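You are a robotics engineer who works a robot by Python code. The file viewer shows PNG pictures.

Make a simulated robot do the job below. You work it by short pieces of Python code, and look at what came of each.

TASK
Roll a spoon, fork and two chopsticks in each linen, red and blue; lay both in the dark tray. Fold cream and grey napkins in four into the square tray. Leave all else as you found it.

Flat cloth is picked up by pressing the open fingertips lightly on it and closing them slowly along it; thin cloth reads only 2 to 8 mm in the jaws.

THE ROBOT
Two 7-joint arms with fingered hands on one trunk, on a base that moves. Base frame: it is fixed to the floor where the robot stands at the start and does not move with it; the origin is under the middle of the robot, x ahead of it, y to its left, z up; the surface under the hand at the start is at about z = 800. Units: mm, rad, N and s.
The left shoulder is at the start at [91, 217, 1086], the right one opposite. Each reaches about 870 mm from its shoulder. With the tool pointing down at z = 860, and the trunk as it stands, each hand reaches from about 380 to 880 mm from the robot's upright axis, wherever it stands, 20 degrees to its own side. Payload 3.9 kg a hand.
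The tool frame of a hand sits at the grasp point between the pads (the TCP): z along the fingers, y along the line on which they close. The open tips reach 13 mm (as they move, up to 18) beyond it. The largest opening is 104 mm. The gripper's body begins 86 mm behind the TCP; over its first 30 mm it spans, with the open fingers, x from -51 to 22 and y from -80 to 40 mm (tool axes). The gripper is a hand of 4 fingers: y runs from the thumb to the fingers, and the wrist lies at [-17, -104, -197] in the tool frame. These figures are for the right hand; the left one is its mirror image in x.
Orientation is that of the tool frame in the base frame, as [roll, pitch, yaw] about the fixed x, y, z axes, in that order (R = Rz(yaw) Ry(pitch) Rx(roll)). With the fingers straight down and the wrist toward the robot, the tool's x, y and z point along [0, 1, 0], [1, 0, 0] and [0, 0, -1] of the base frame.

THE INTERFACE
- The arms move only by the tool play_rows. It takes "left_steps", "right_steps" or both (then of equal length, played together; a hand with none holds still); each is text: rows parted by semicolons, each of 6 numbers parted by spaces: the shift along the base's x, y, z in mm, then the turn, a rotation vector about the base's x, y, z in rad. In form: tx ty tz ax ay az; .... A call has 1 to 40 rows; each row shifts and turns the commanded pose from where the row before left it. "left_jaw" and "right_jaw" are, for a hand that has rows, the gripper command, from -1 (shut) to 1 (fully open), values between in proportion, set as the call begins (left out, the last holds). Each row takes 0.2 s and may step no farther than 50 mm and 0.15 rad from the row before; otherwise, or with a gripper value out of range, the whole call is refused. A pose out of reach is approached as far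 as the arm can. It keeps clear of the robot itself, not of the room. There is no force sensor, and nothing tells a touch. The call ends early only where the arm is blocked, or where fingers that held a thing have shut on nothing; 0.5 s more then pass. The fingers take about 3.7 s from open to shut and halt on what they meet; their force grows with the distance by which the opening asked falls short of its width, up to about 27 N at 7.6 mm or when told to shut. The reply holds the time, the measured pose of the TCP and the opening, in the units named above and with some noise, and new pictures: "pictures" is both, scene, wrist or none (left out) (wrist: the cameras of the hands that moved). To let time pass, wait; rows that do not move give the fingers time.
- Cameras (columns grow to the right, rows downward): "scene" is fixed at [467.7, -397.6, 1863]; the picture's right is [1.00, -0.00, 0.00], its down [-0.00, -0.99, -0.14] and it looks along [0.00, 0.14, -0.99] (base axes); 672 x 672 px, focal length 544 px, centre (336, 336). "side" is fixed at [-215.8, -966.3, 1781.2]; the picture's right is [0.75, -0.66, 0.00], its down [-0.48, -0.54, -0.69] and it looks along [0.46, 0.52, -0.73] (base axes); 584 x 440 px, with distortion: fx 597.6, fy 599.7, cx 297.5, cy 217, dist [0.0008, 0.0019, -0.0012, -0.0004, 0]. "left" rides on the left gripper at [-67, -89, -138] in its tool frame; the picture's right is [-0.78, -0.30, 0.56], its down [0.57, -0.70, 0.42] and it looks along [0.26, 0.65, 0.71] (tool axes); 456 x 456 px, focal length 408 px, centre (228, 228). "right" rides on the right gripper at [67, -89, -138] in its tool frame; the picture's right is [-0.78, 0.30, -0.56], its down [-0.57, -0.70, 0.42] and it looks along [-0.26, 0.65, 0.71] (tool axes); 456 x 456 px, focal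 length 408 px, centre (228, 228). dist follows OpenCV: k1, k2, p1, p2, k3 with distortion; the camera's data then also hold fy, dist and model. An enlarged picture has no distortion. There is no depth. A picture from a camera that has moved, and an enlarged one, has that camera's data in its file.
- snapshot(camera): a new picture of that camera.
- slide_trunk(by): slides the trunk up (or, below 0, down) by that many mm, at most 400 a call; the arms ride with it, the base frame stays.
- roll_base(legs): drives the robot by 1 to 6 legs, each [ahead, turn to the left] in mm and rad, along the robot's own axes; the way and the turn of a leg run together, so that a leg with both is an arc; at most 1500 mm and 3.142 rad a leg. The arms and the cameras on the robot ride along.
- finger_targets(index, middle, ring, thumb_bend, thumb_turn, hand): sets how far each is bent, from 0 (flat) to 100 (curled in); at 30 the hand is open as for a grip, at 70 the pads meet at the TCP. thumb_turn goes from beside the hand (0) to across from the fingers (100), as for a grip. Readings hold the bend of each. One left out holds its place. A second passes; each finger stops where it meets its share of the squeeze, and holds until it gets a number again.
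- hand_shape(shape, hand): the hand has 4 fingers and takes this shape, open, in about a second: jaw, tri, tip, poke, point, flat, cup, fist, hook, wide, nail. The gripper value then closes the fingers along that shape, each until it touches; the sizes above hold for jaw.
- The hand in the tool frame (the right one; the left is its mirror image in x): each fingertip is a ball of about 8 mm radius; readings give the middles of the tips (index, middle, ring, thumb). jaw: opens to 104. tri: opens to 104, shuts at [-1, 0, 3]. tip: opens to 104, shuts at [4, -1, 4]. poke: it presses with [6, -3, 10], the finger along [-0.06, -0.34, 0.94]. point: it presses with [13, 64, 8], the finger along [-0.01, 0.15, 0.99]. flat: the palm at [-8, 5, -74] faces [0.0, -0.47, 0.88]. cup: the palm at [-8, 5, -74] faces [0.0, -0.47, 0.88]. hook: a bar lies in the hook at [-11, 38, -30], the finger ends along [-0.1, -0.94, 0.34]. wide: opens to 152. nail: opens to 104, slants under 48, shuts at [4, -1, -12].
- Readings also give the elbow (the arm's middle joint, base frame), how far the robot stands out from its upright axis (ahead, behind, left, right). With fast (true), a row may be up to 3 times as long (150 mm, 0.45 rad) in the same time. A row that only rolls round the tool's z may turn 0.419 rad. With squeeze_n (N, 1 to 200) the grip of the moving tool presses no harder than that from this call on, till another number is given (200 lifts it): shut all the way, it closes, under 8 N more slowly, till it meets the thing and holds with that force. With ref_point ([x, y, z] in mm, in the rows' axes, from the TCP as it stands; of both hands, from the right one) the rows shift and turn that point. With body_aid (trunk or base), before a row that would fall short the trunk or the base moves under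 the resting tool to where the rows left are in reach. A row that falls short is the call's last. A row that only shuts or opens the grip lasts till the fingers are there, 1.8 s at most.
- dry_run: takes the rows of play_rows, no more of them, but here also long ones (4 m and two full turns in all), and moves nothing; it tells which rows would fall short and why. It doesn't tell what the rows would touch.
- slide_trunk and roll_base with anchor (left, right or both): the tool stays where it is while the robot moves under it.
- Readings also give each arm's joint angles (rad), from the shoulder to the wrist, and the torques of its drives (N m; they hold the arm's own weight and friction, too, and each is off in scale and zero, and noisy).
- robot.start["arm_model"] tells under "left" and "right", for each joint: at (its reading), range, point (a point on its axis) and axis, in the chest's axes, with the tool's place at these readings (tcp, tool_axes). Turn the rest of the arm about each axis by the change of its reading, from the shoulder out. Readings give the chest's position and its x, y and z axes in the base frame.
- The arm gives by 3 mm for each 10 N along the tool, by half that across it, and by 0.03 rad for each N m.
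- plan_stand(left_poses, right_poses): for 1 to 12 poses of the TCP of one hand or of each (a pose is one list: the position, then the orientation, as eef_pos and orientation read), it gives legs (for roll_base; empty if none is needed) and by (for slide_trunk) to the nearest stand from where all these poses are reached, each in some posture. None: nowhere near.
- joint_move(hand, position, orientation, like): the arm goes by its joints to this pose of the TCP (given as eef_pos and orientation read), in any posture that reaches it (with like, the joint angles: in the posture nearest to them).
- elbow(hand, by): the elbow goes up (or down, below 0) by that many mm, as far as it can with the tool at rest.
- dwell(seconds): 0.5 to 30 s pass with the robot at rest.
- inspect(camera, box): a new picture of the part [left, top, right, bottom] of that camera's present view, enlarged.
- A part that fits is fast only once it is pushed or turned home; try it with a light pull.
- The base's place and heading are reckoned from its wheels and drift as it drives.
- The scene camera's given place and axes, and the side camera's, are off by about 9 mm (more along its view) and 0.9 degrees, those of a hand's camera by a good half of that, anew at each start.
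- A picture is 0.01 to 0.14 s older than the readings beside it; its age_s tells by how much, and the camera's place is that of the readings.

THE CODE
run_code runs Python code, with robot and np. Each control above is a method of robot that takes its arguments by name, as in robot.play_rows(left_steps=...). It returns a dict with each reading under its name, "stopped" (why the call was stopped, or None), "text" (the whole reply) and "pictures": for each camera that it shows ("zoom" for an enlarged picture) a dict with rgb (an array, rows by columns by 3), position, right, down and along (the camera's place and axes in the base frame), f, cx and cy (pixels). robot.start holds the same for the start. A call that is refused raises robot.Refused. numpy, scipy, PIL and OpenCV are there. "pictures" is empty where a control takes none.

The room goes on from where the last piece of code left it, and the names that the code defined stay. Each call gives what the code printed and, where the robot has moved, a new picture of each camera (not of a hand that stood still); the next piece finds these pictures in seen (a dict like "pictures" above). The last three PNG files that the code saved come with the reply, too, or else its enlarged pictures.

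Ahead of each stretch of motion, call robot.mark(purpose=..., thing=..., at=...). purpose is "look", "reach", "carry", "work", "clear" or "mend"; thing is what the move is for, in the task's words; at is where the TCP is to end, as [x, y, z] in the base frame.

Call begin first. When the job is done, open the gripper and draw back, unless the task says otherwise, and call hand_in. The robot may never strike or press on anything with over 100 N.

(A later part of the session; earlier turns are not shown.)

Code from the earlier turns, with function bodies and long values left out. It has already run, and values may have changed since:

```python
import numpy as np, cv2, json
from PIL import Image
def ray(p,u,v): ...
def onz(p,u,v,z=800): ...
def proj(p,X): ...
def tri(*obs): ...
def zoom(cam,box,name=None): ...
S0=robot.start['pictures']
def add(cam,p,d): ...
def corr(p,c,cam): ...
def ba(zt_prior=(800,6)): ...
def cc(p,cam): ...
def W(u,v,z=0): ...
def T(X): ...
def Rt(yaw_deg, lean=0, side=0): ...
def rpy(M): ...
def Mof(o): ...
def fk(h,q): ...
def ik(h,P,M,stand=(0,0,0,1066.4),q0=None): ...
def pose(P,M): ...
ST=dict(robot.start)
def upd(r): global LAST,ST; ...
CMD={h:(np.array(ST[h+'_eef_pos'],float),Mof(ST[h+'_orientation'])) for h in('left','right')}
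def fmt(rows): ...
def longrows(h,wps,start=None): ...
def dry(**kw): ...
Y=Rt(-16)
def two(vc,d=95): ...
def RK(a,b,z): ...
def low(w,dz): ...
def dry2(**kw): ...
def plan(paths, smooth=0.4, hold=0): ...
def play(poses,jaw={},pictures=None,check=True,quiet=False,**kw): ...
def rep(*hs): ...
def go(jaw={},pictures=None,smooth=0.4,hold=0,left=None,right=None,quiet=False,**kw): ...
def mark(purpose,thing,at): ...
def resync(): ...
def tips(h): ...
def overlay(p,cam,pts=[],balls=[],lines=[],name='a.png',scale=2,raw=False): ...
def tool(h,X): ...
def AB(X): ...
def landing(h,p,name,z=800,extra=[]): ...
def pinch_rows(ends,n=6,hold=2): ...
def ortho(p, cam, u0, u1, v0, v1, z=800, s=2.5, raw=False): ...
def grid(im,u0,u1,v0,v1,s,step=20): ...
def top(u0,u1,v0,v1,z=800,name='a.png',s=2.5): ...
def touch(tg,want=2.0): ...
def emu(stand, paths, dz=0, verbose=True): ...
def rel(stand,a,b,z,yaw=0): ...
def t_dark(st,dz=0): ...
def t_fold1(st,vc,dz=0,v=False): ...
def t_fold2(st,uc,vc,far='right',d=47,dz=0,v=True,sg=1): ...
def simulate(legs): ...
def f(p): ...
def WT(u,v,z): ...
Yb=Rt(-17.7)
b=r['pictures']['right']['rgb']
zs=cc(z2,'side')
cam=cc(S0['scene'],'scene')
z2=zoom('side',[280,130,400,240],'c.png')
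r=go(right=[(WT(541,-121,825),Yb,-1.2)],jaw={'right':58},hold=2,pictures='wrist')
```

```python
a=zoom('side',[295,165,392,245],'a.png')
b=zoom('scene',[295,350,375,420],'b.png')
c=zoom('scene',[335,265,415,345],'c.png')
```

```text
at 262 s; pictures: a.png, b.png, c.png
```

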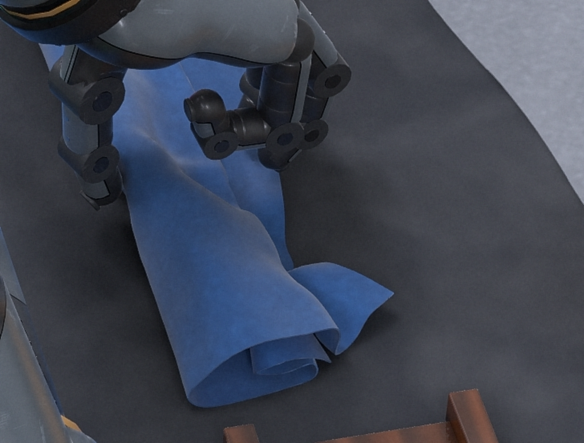

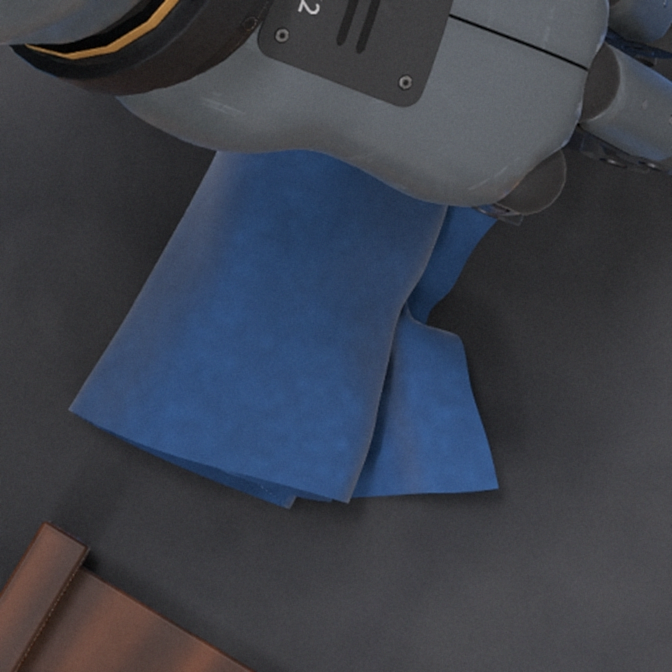

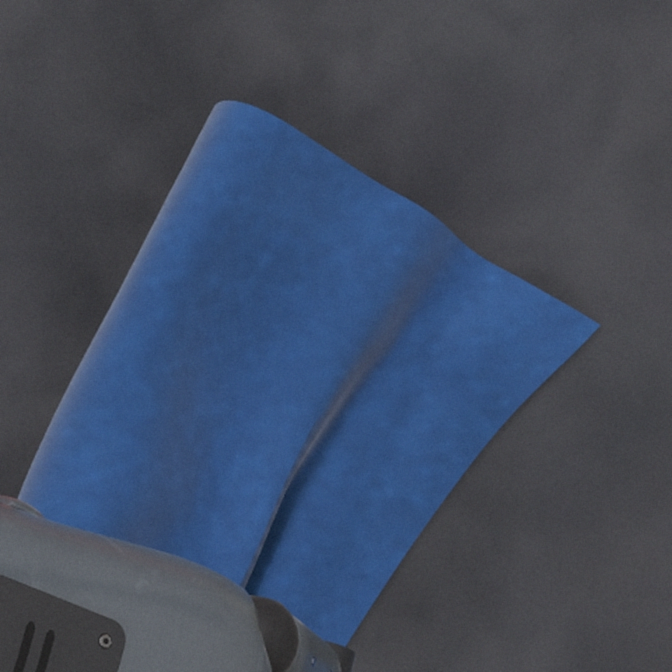

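```python
Yb=Rt(-25.5)
mark('mend','blue linen roll',W(541,-112,830))
r=go(right=[(W(543,-122,836),Rt(-21),50),(W(541,-111,832),Yb,40)],jaw={'right':66},pictures='wrist')
landing('right',r['pictures']['right'],'a.png',z=803)
_=top(460,680,-300,40,z=815,name='b.png',s=2)
```

```text
t=263.4 right uvz [ 540.5 -111.3  832. ] err [-0.5 -0.3  0. ] rot [-0.1 -0.   0.2] w 64.8 bend [45.0, 45.0, 95.0, 46.0, 100.0]
    tips [[10.0, 40.3, 3.6], [-10.2, 41.1, 3.9], [-30.4, -7.0, -54.4], [0.1, -42.5, 3.1]] q [0.16, 0.43, -1.29, 2.17, -0.39, -1.74, 1.43] tau [5.55, -2.87, 2.72, 6.69, -1.47, -0.01, 0.16]
right tips uvz [[581.9120317504002, -107.98482678721345, 828.4038917360612], [579.432629047904, -128.04861048676656, 828.1447664837092], [498.6011972330356, -104.35394977944175, 828.8746190188333]]
at 263 s; pictures: scene, right, side, a.png, b.png
```

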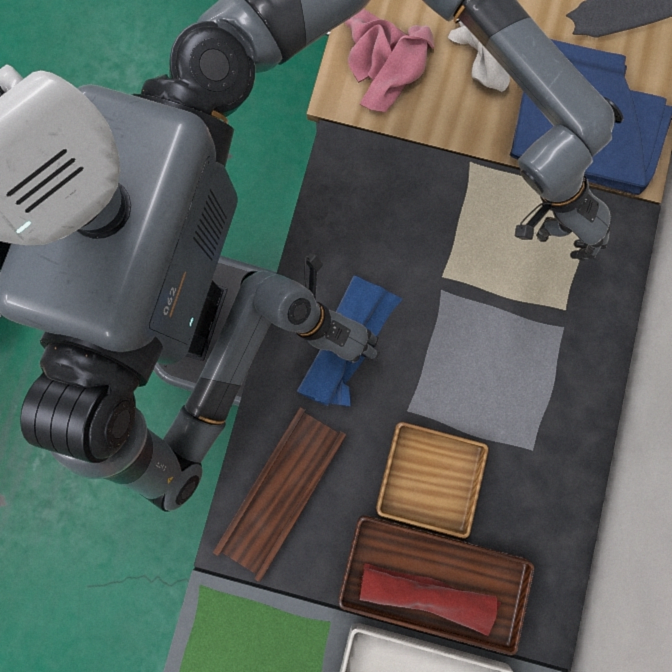

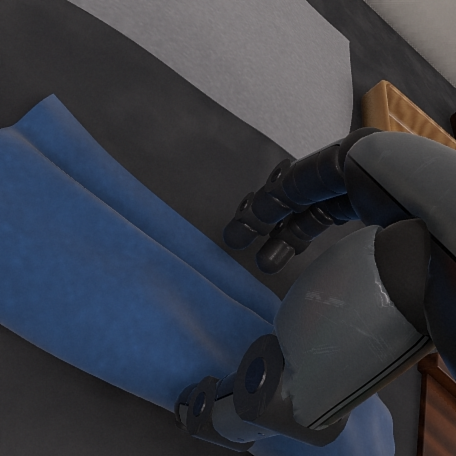

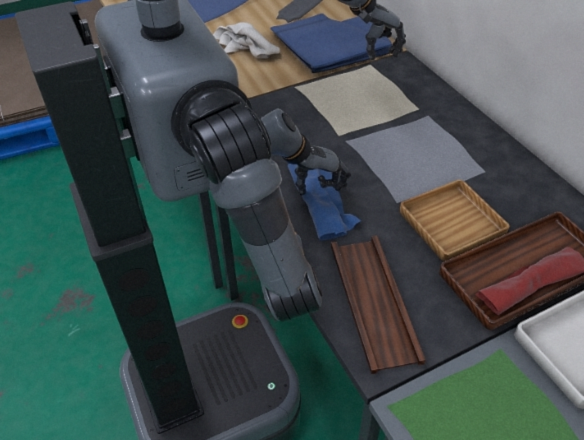

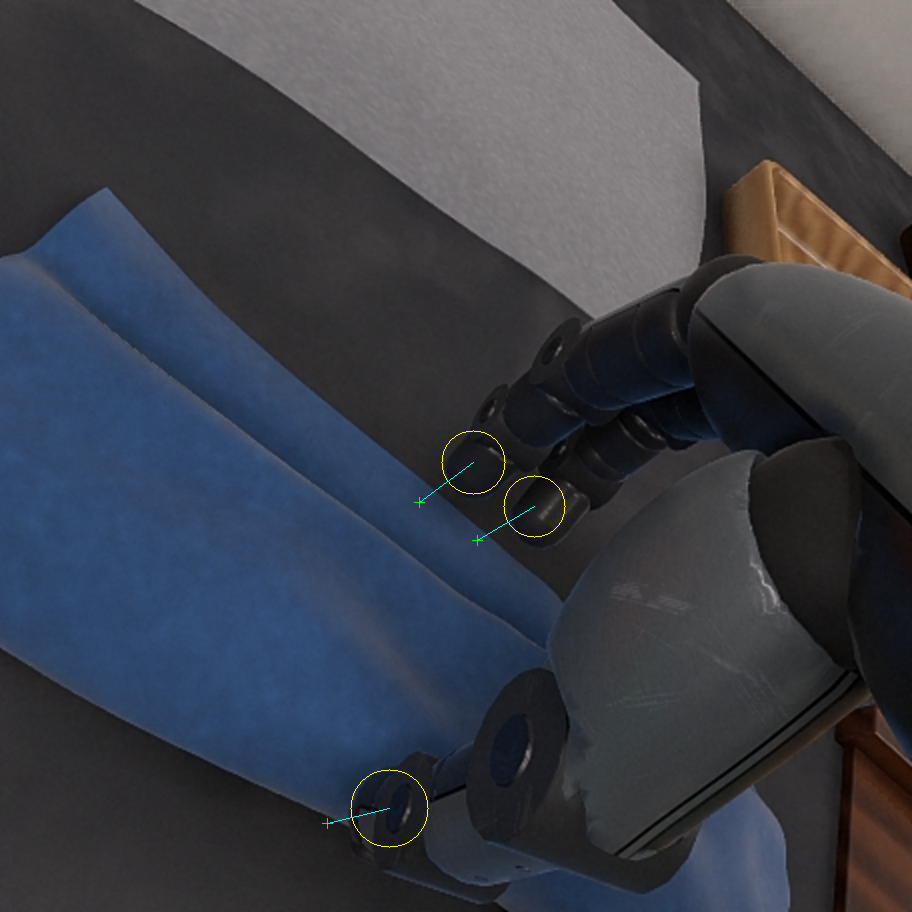

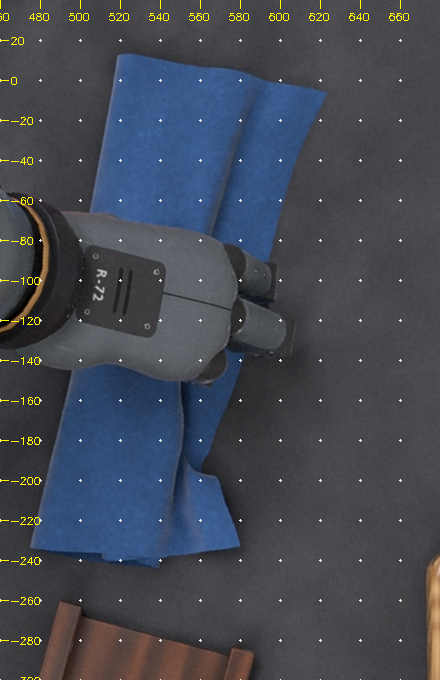

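```python
a=zoom('side',[300,185,380,250],'a.png')
b=zoom('scene',[290,350,370,420],'b.png')
c=zoom('scene',[335,265,415,345],'c.png')
```

```text
at 263 s; pictures: a.png, b.png, c.png
```

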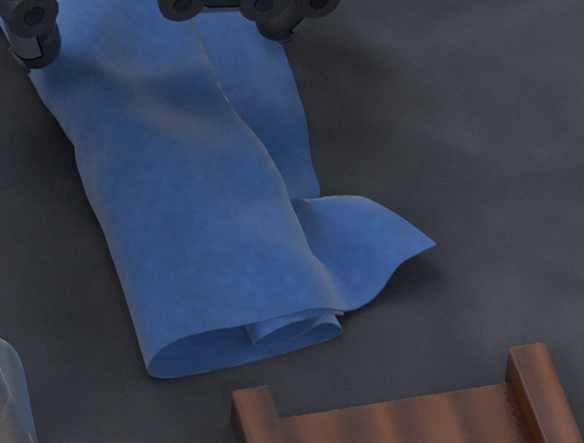

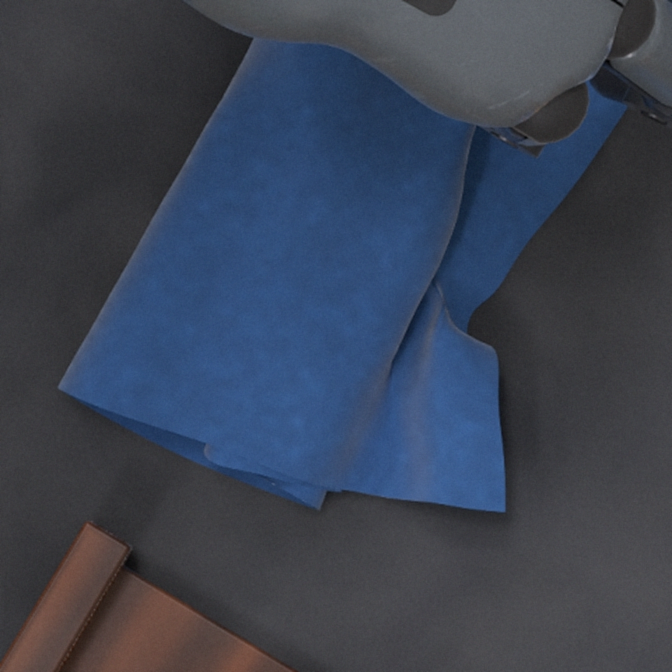

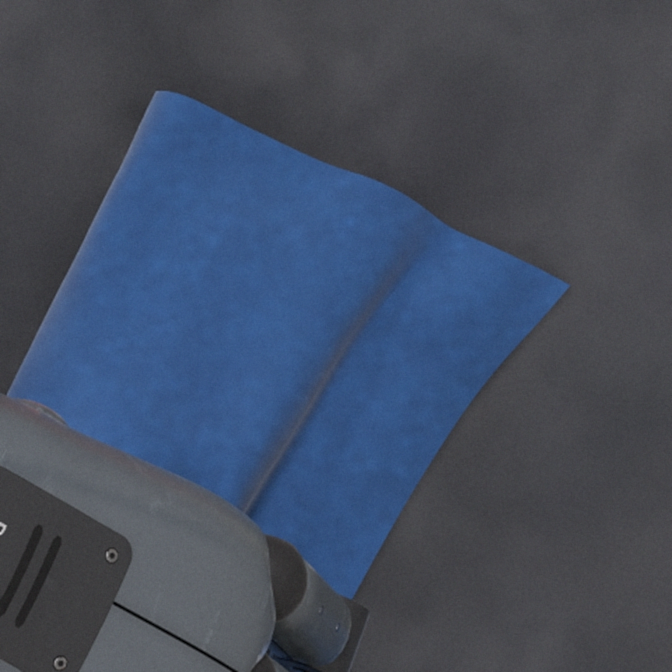

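```python
Yb=Rt(-25.5)
mark('mend','blue linen roll',W(568.5,-209,834))
r=go(right=[(W(546,-125,850),Yb,60),(W(566,-203,850),Yb,80),(W(568.5,-209,834),Yb,60)],
     left=[(W(760,70,920),Rt(-22),200),(W(612,-18,865),Yb,200),(W(606,-26,834),Yb,80)],jaw={'right':0,'left':0},squeeze_n=8,pictures='wrist')
landing('right',r['pictures']['right'],'a.png',z=801);landing('left',r['pictures']['left'],'b.png',z=801)
_=top(460,680,-300,40,z=810,name='c.png',s=2)
```

```text
t=266.2 left uvz [605.  -27.1 834. ] err [-1.  -1.1  0. ] rot [0.  0.1 0.1] w 0.0 bend [71.0, 71.0, 98.0, 71.0, 100.0]
    tips [[-7.0, 3.7, 4.4], [11.2, 2.7, 3.6], [30.0, -5.2, -58.4], [0.3, -6.4, 1.4]] q [0.95, 1.11, -1.38, 2.26, -2.68, 1.18, -1.68] tau [11.49, 3.71, 7.35, 2.77, -0.19, -0.37, 0.08]
t=266.2 right uvz [ 567.6 -208.9  834.5] err [-0.9  0.1  0.5] rot [0.  0.2 0.1] w 0.0 bend [71.0, 71.0, 95.0, 70.0, 100.0]
    tips [[6.7, 3.9, 4.2], [-11.4, 4.4, 3.3], [-30.4, -7.0, -54.4], [-0.8, -9.5, 3.2]] q [0.06, 0.74, -1.09, 2.34, -0.26, -1.56, 1.36] tau [4.89, 1.29, 3.21, 6.79, -1.4, 0.09, 0.13]
right tips uvz [[572.5048470788096, -202.96969558009297, 830.2860157861473], [570.0544003304258, -220.91011227875748, 831.184213655001], [558.0661628844327, -208.18848967018664, 831.3341507871158]]
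left tips uvz [[607.4997139560536, -34.59822081620212, 829.5941127646079], [609.495678193526, -16.480451151915645, 830.3957044029063], [598.7366143542799, -25.743203323211524, 832.610194754247]]
at 266 s; pictures: scene, right, left, side, a.png, b.png, c.png
```

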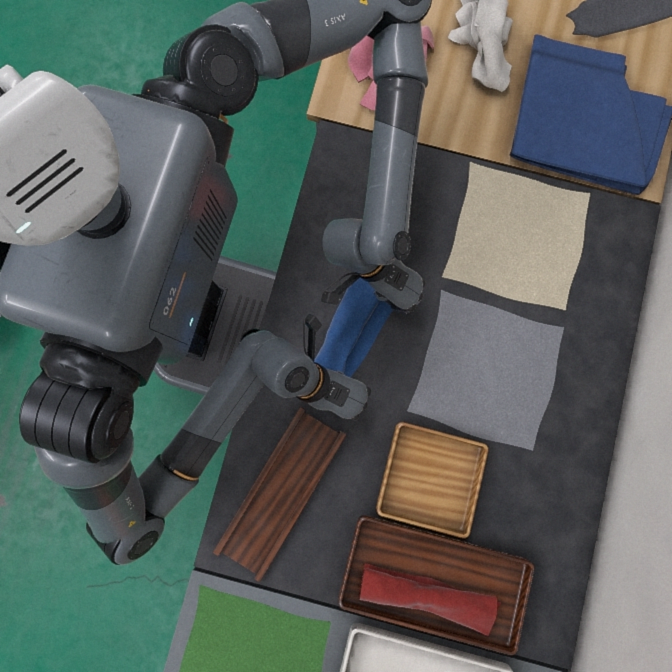

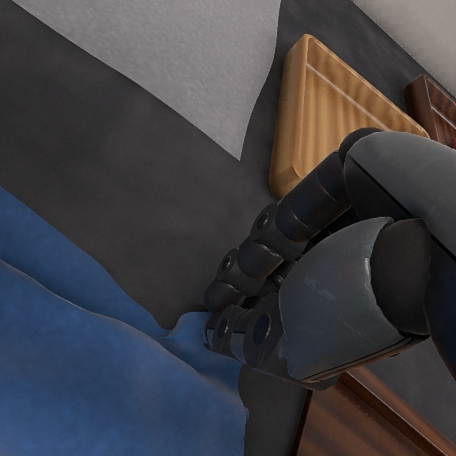

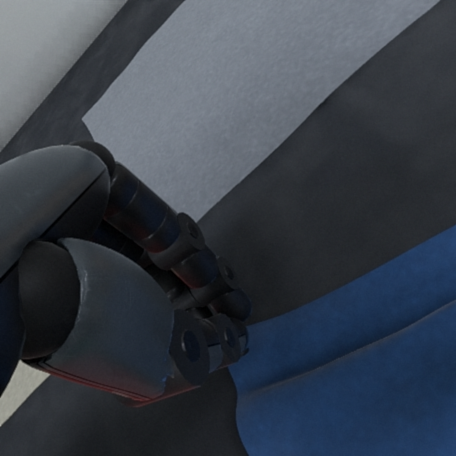

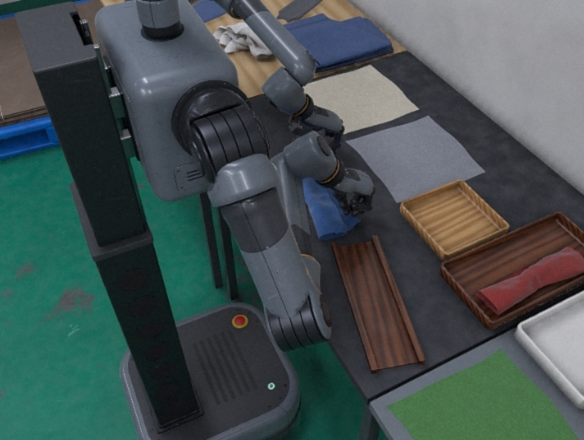

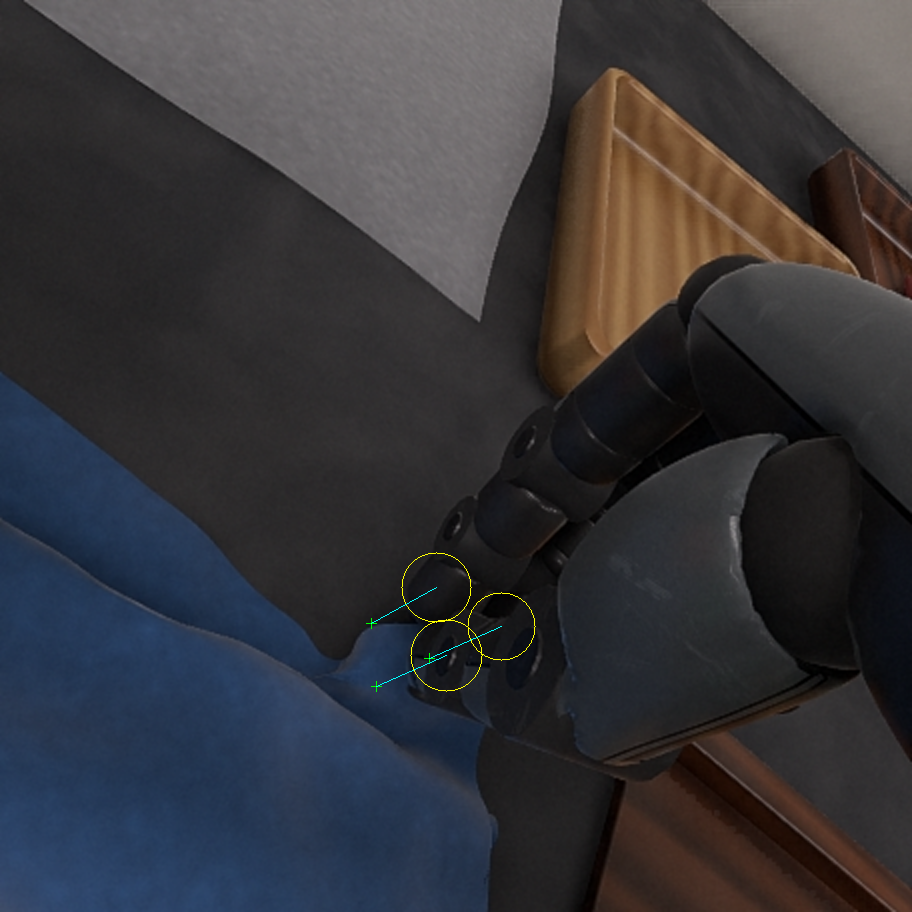

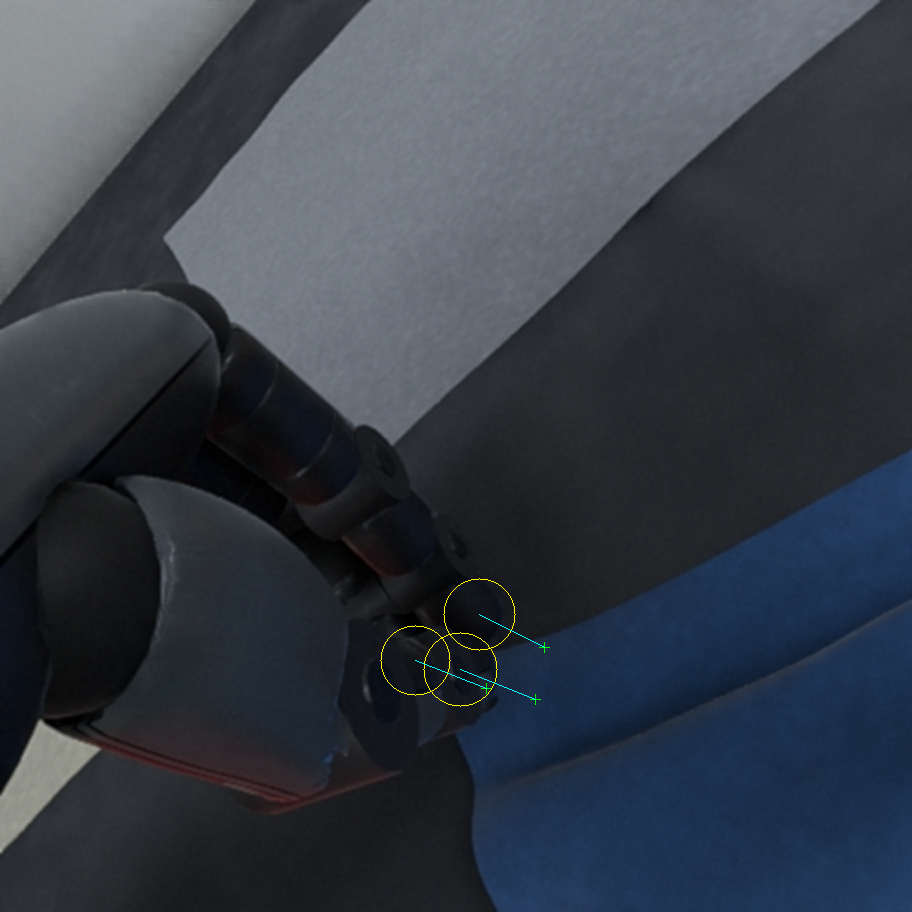

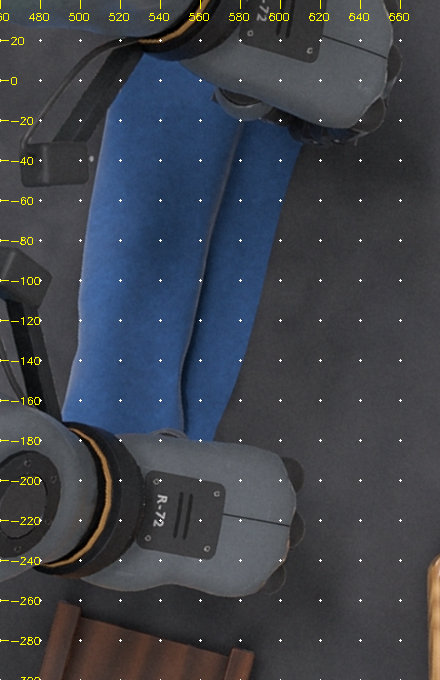

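```python
mark('mend','blue linen roll',W(600,-219,812))
touch({'right':(566,-212,811.5,Yb),'left':(603,-25,811,Yb)},want=1.8)
d=Yb[:,1]*36
r=go(right=[(CMD['right'][0]+d,Yb,30)],left=[(CMD['left'][0]+d,Yb,30)],pictures='wrist')
a=zoom('side',[300,175,400,255],'a.png')
_=top(460,680,-300,40,z=810,name='c.png',s=2)
```

```text
give {'right': 1.2, 'left': 1.5} {'right': 811.5, 'left': 811.0}
give {'right': 2.2, 'left': 1.5} {'right': 810.4, 'left': 811.0}
t=270.2 left uvz [637.5 -32.  812.4] err [-1.  -1.1  1.4] rot [0.  0.1 0.1] w 0.0 bend [70.0, 72.0, 100.0, 70.0, 100.0]
    tips [[-6.2, 1.6, 4.5], [11.0, 0.4, 3.3], [29.8, -5.4, -63.8], [0.7, -7.1, 3.5]] q [0.95, 1.04, -1.39, 2.12, -2.68, 1.11, -1.72] tau [12.2, 4.62, 7.21, 2.72, -0.29, -0.1, -0.01]
t=270.2 right uvz [ 600.4 -218.2  812.6] err [-1.1 -0.2  2.2] rot [0.  0.2 0.2] w 0.0 bend [71.0, 72.0, 100.0, 70.0, 100.0]
    tips [[7.9, 3.4, 3.5], [-10.9, 0.6, 2.8], [-30.3, -4.9, -62.8], [-0.1, -7.1, 2.2]] q [0.1, 0.74, -1.04, 2.23, -0.19, -1.46, 1.36] tau [5.54, 1.95, 3.49, 4.63, -0.84, -0.07, 0.07]
at 270 s; pictures: scene, right, left, side, a.png, c.png
```

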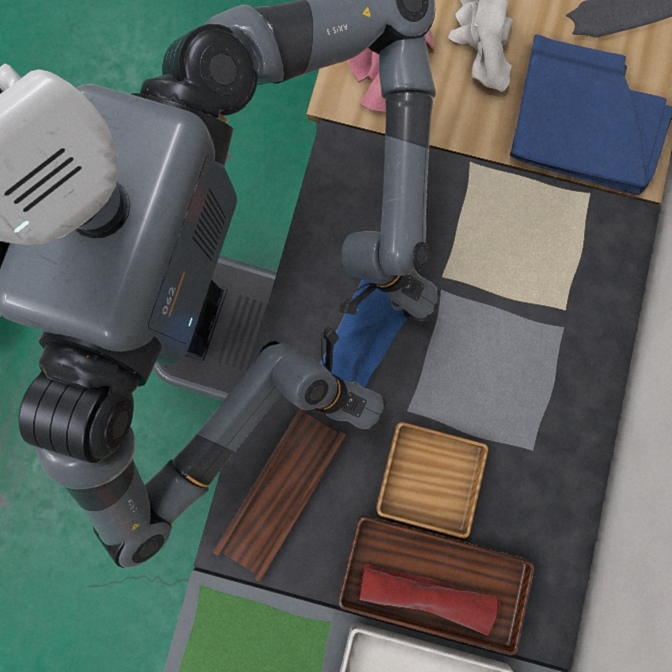

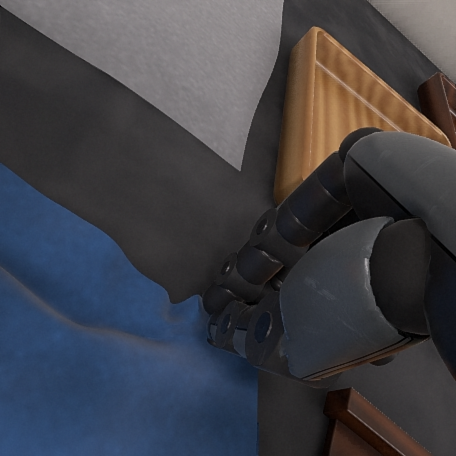

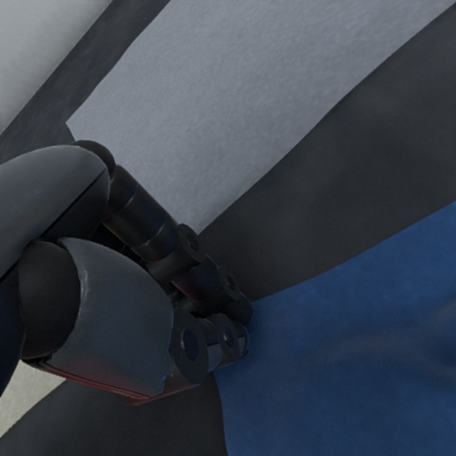

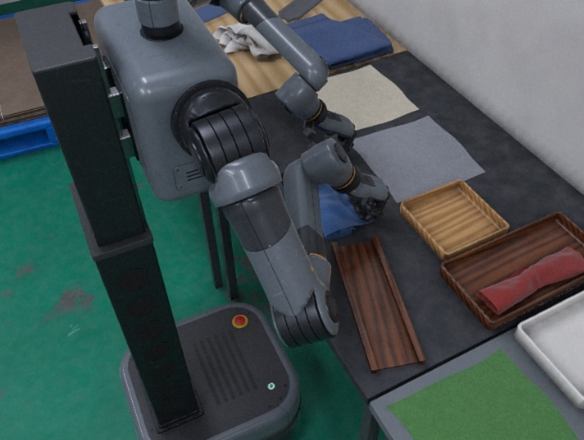

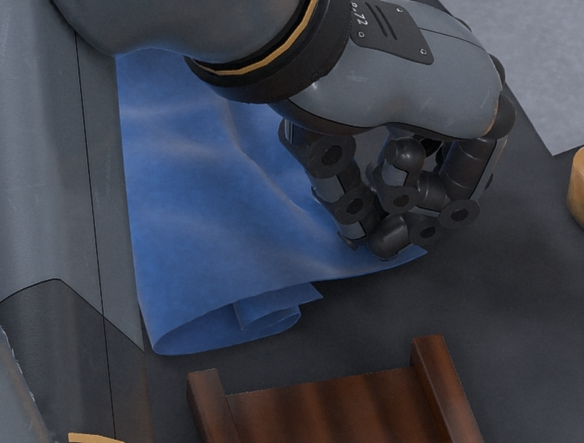

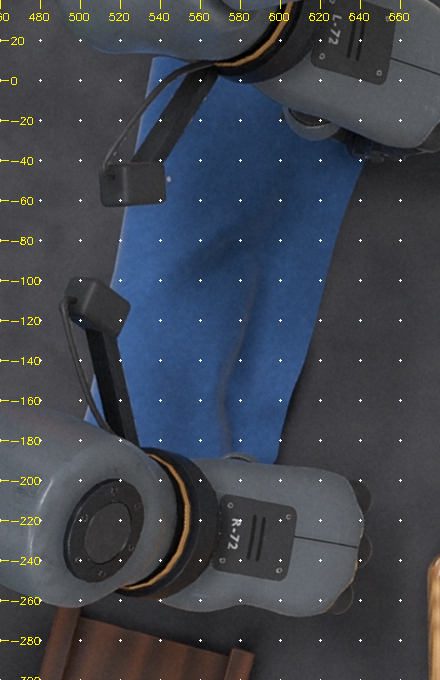

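```python
mark('reach','blue linen roll',W(548,-113,838))
Pr,Pl=CMD['right'][0],CMD['left'][0]
r=go(right=[(Pr+[0,0,32],Yb,80),(W(556,-125,850),Yb,70),(W(548,-113,838),Yb,40)],
     left=[(Pl+[0,0,40],Yb,80),(W(780,250,900),Y,220),(W(800,280,905),Y,100)],jaw={'right':68,'left':48},pictures='wrist')
landing('right',r['pictures']['right'],'a.png',z=803)
_=top(460,680,-300,40,z=812,name='c.png',s=2)
b=zoom('side',[300,175,400,255],'b.png')
```

```text
t=273.7 left uvz [799.4 279.7 905.4] err [-0.6 -0.3  0.4] rot [ 0.3 -0.1 -0.2] w 46.4 bend [52.0, 52.0, 95.0, 52.0, 100.0]
    tips [[-10.2, 30.8, 4.0], [11.3, 32.3, 4.6], [30.6, -7.1, -54.5], [-0.2, -32.7, 2.1]] q [1.04, 1.56, -1.42, 1.52, -1.62, 0.51, -2.82] tau [13.59, 9.18, 9.42, -1.11, 0.47, -0.91, 0.07]
t=273.7 right uvz [ 547.1 -113.3  838.6] err [-0.9 -0.3  0.6] rot [-0.1 -0.   0.2] w 69.2 bend [44.0, 44.0, 95.0, 43.0, 99.0]
    tips [[10.4, 41.1, 3.5], [-11.3, 41.6, 4.2], [-29.9, -7.1, -53.9], [0.7, -42.4, 1.8]] q [0.19, 0.44, -1.28, 2.19, -0.35, -1.75, 1.43] tau [5.36, -1.89, 3.01, 6.99, -1.4, 0.15, 0.1]
right tips uvz [[589.3613681812624, -109.67732681518575, 835.1035656409285], [586.3432815115956, -131.17361533909488, 834.4472634611128], [505.3918127456073, -105.73332362729597, 836.7734754565668]]
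at 274 s; pictures: scene, right, left, side, a.png, c.png, b.png
```

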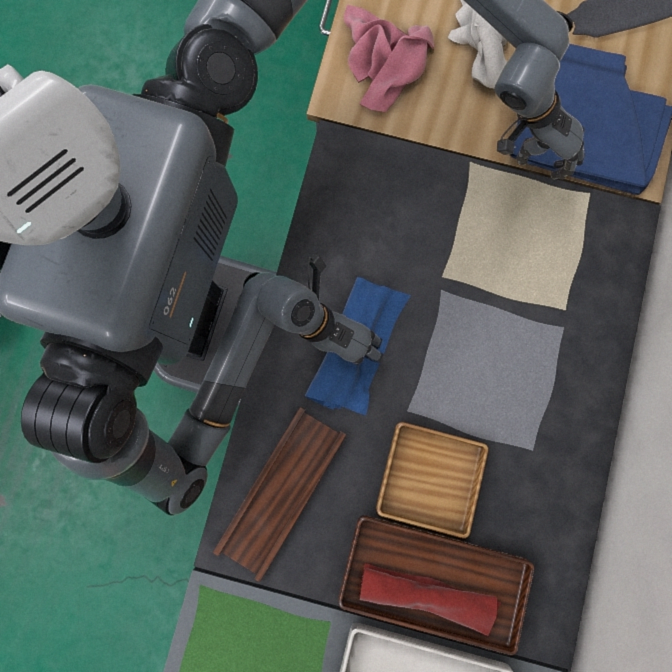

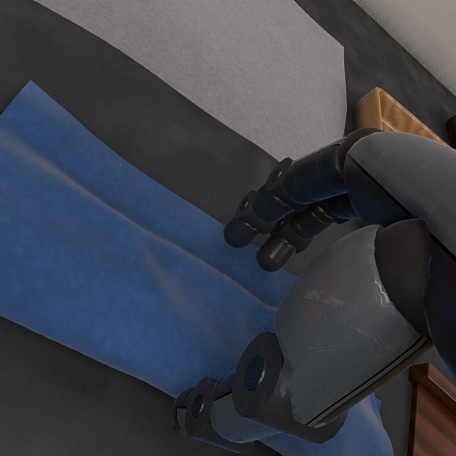

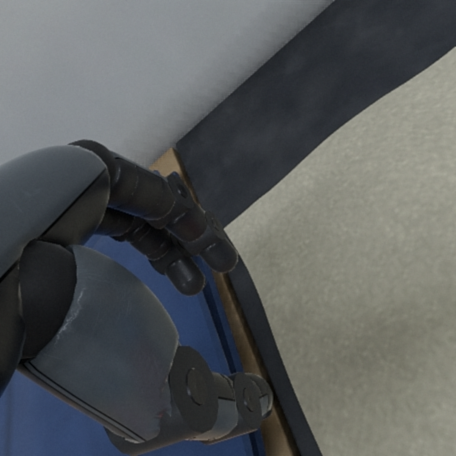

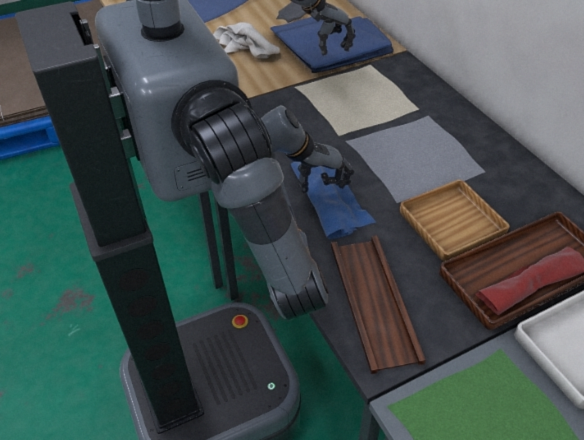

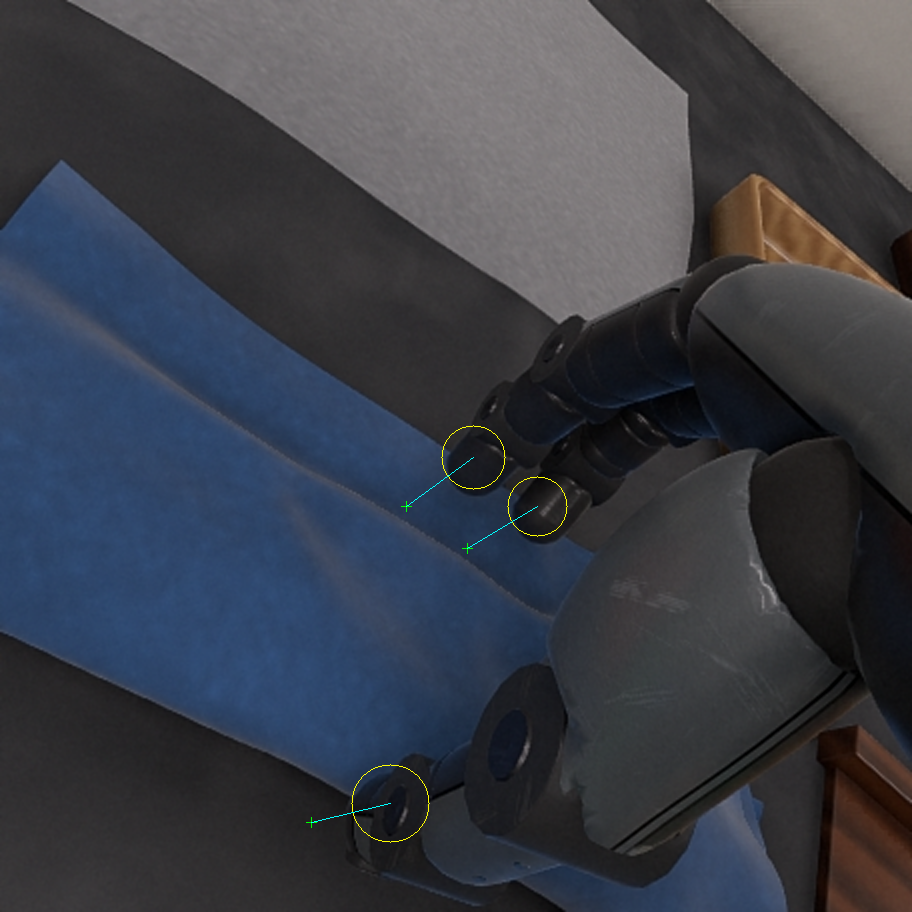

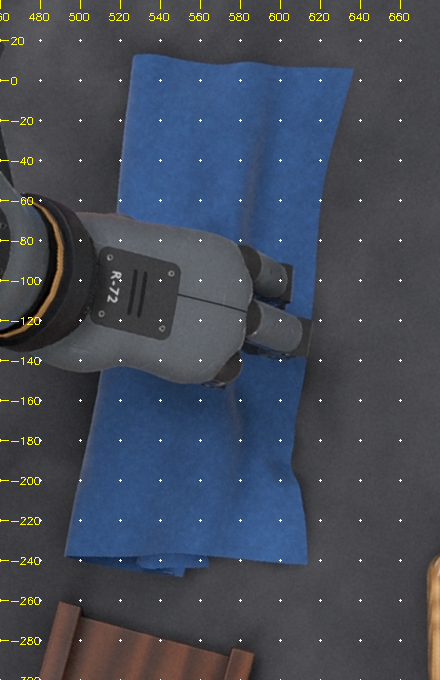

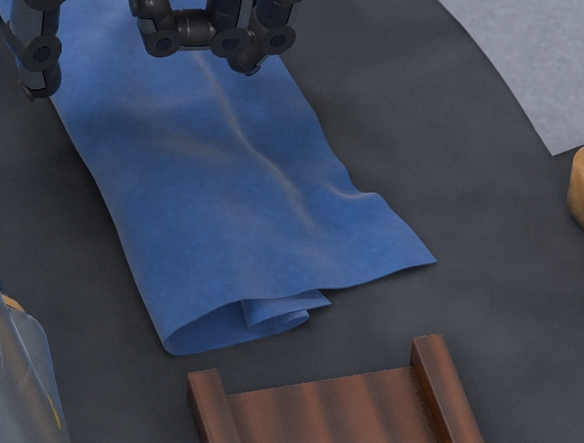

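```python
Yb=Rt(-24)
mark('reach','blue linen roll',W(549,-113,815))
r=go(right=[(W(549,-113,826),Yb,70),(W(549,-113,815),Yb,35)],quiet=True)
r=play({'right':[CMD['right']]*3},jaw={'right':0},squeeze_n=12,pictures='wrist',check=False)
b=r['pictures']['right']['rgb']
mark('carry','blue linen roll',W(556,-116,880))
r=go(right=[(W(550,-113,835),Yb,45),(W(556,-116,880),Yb,80)],pictures='wrist')
Image.fromarray(np.hstack([b,r['pictures']['right']['rgb']])).save('b.png')
z2=zoom('side',[280,120,400,230],'c.png')
_=top(460,680,-300,40,z=875,name='a.png',s=2)
```

```text
t=278.4 right uvz [ 549.  -112.6  820.8] err [0.  0.4 5.8] rot [-0.  -0.2  0.1] w 7.2 bend [71.0, 71.0, 99.0, 60.0, 100.0]
    tips [[7.1, 3.3, 3.7], [-11.2, 5.1, 3.3], [-30.2, -6.2, -59.3], [-0.5, -26.6, 3.8]] q [0.18, 0.46, -1.29, 2.15, -0.36, -1.68, 1.44] tau [3.09, -0.92, 1.34, 3.9, 0.07, -0.08, 0.1]
t=280.7 right uvz [ 555.7 -115.8  880.7] err [-0.3  0.2  0.7] rot [-0.1 -0.   0.1] w 0.0 bend [72.0, 72.0, 98.0, 62.0, 100.0]
    tips [[5.6, -3.3, 2.0], [-11.3, -1.7, 3.1], [-30.2, -6.2, -59.3], [-0.3, -19.6, 2.9]] q [0.23, 0.41, -1.23, 2.27, -0.3, -1.85, 1.34] tau [5.96, -2.1, 3.24, 7.02, -1.51, 0.05, 0.08]
at 282 s; pictures: scene, right, side, b.png, c.png, a.png
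```

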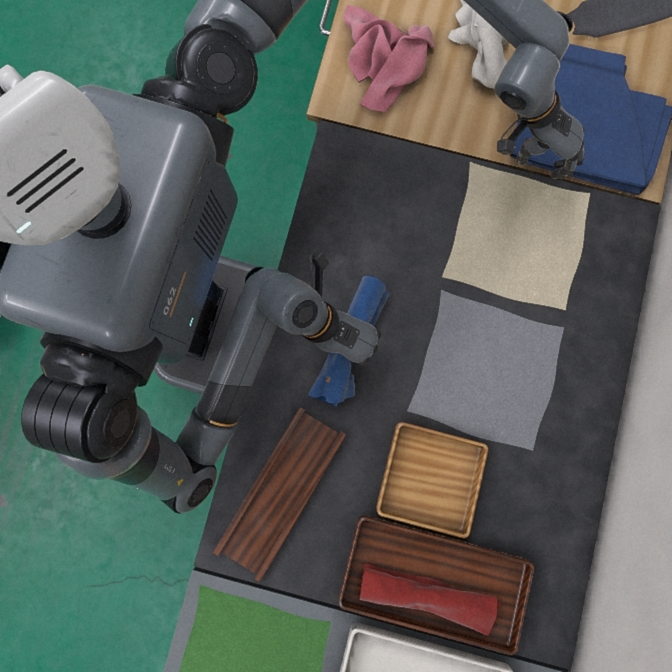

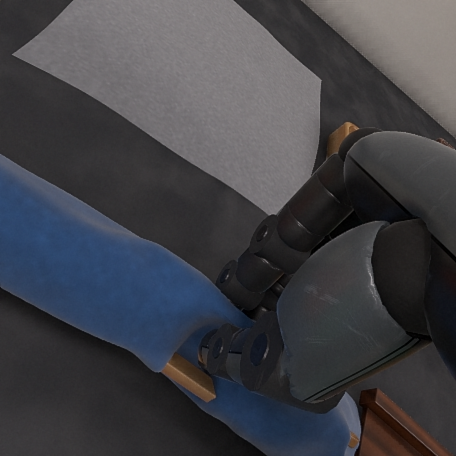

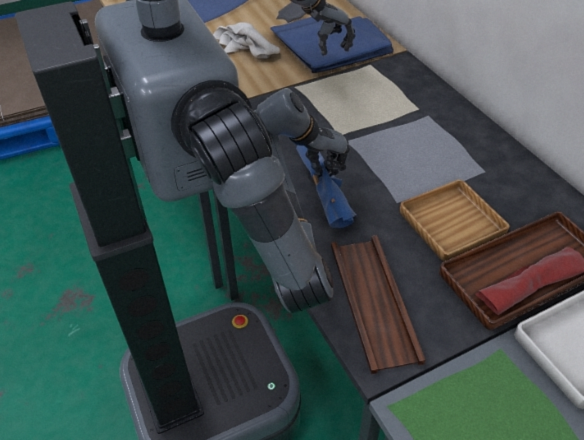

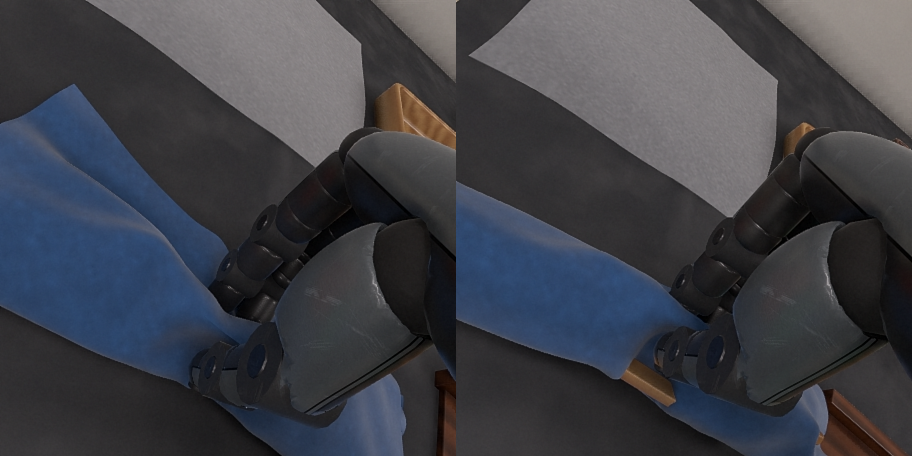

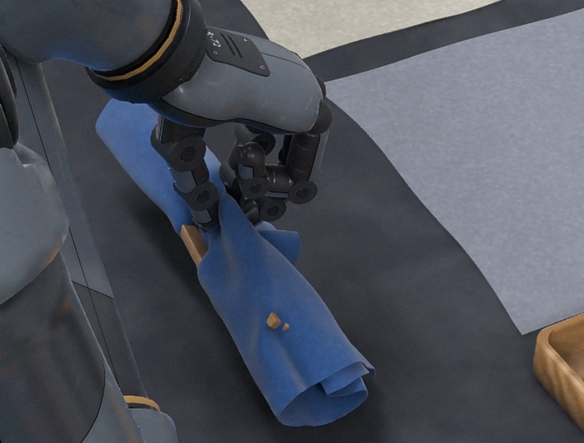

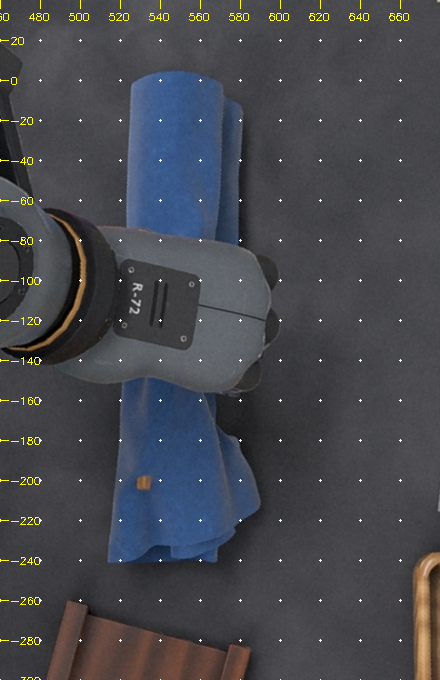

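```python
Yt=Rt(-110)
mark('carry','blue linen roll',WT(815,-448,888))
r=go(right=[(W(575,-140,925),Rt(-30),90),(WT(720,-320,930),Rt(-72),130),(WT(815,-440,918),Rt(-108),120),(WT(815,-448,888),Yt,70)],smooth=0.6,pictures='wrist')
z2=zoom('side',[430,170,584,300],'c.png')
_=top(630,1010,-620,-380,z=850,name='a.png',s=2)
```

```text
t=287.6 right uvz [ 818.2 -453.6  888.2] err [-0.1  0.1  0.2] rot [-0.1 -0.1  0. ] w 0.0 bend [71.0, 73.0, 100.0, 63.0, 100.0]
    tips [[7.4, -1.6, 2.5], [-11.2, -2.9, 2.8], [-31.0, -4.9, -63.5], [0.0, -15.9, 2.8]] q [0.63, 0.23, -0.18, 1.21, -0.31, -1.92, 1.71] tau [16.67, 3.75, 1.82, 6.79, -1.38, -0.03, 0.09]
at 288 s; pictures: scene, right, side, c.png, a.png
```

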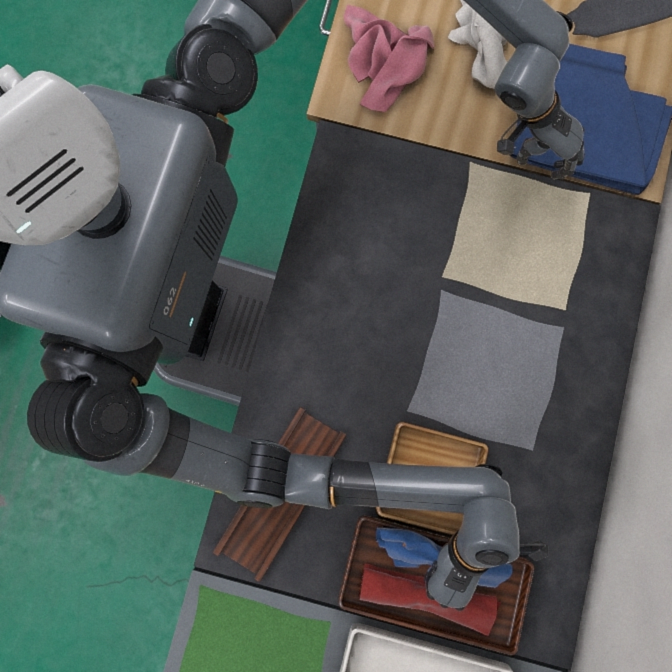

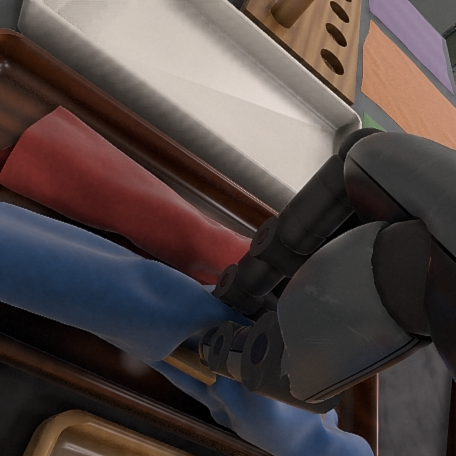

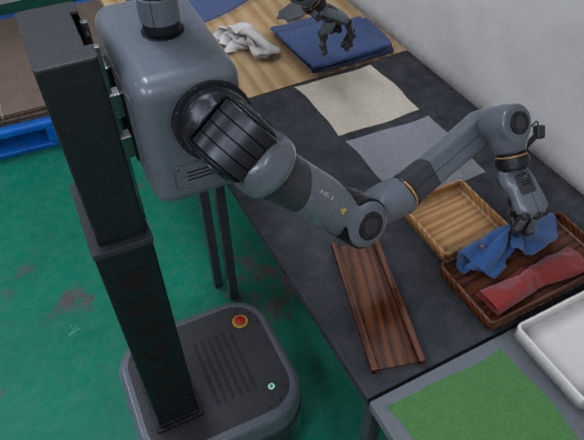

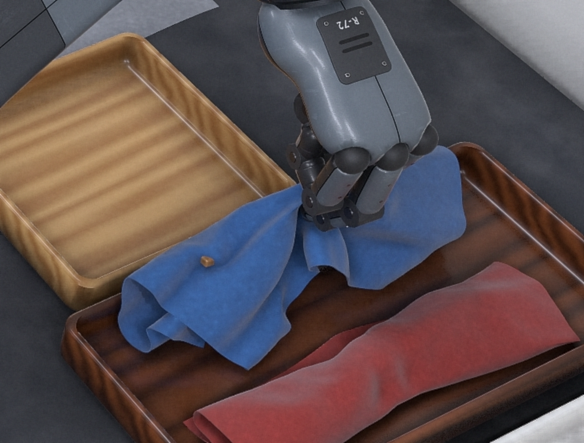

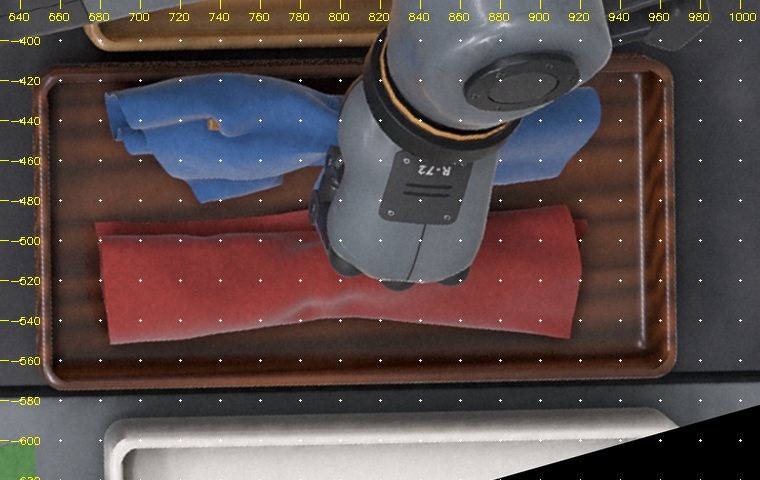

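```python
Yb=Rt(-22)
mark('mend','blue linen roll',W(562,-118,915))
r=go(right=[(WT(812,-440,922),Yt,80),(WT(770,-280,930),Rt(-66),130),(W(742,-118,915),Yb,130)],smooth=0.6)
r=upd(robot.roll_base(legs=[[-180,0]])); resync(); print(ST['clock'],ST['robot x, y, heading'],r['stopped']); rep('right','left')
z2=zoom('side',[270,110,410,240],'c.png')
_=top(460,680,-300,40,z=885,name='a.png',s=2)
```

```text
t=292.5 right uvz [ 742.1 -117.5  915.8] err [0.1 0.5 0.8] rot [ 0.2 -0.   0.1] w 0.0 bend [71.0, 73.0, 100.0, 63.0, 100.0]
    tips [[6.9, -2.3, 3.2], [-11.2, -2.9, 2.8], [-31.0, -4.9, -63.5], [0.0, -15.9, 2.8]] q [0.47, 0.19, -0.78, 1.85, -0.07, -1.66, 0.99] tau [13.07, -2.82, 3.97, 6.14, -1.23, 0.32, 0.09]
294.6 [-12.6, -110.7, -0.292] None
t=294.6 right uvz [ 558.  -115.6  916.7] err [0. 0. 0.] rot [0. 0. 0.] w 0.0 bend [71.0, 73.0, 100.0, 63.0, 100.0]
    tips [[7.2, -1.8, 2.6], [-11.2, -2.9, 2.8], [-31.0, -4.9, -63.5], [0.0, -15.9, 2.8]] q [0.47, 0.19, -0.78, 1.85, -0.07, -1.66, 0.99] tau [11.96, -1.81, 4.01, 6.63, -1.41, 0.49, 0.12]
t=294.6 left uvz [616.4 281.4 906.3] err [0. 0. 0.] rot [0. 0. 0.] w 46.4 bend [52.0, 52.0, 95.0, 52.0, 100.0]
    tips [[-10.2, 30.8, 4.0], [11.3, 32.3, 4.6], [30.6, -7.1, -54.5], [-0.2, -32.7, 2.1]] q [1.03, 1.56, -1.42, 1.52, -1.61, 0.51, -2.83] tau [13.71, 8.88, 9.42, -0.47, 0.54, -0.93, 0.05]
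at 295 s; pictures: scene, right, left, side, c.png, a.png
```

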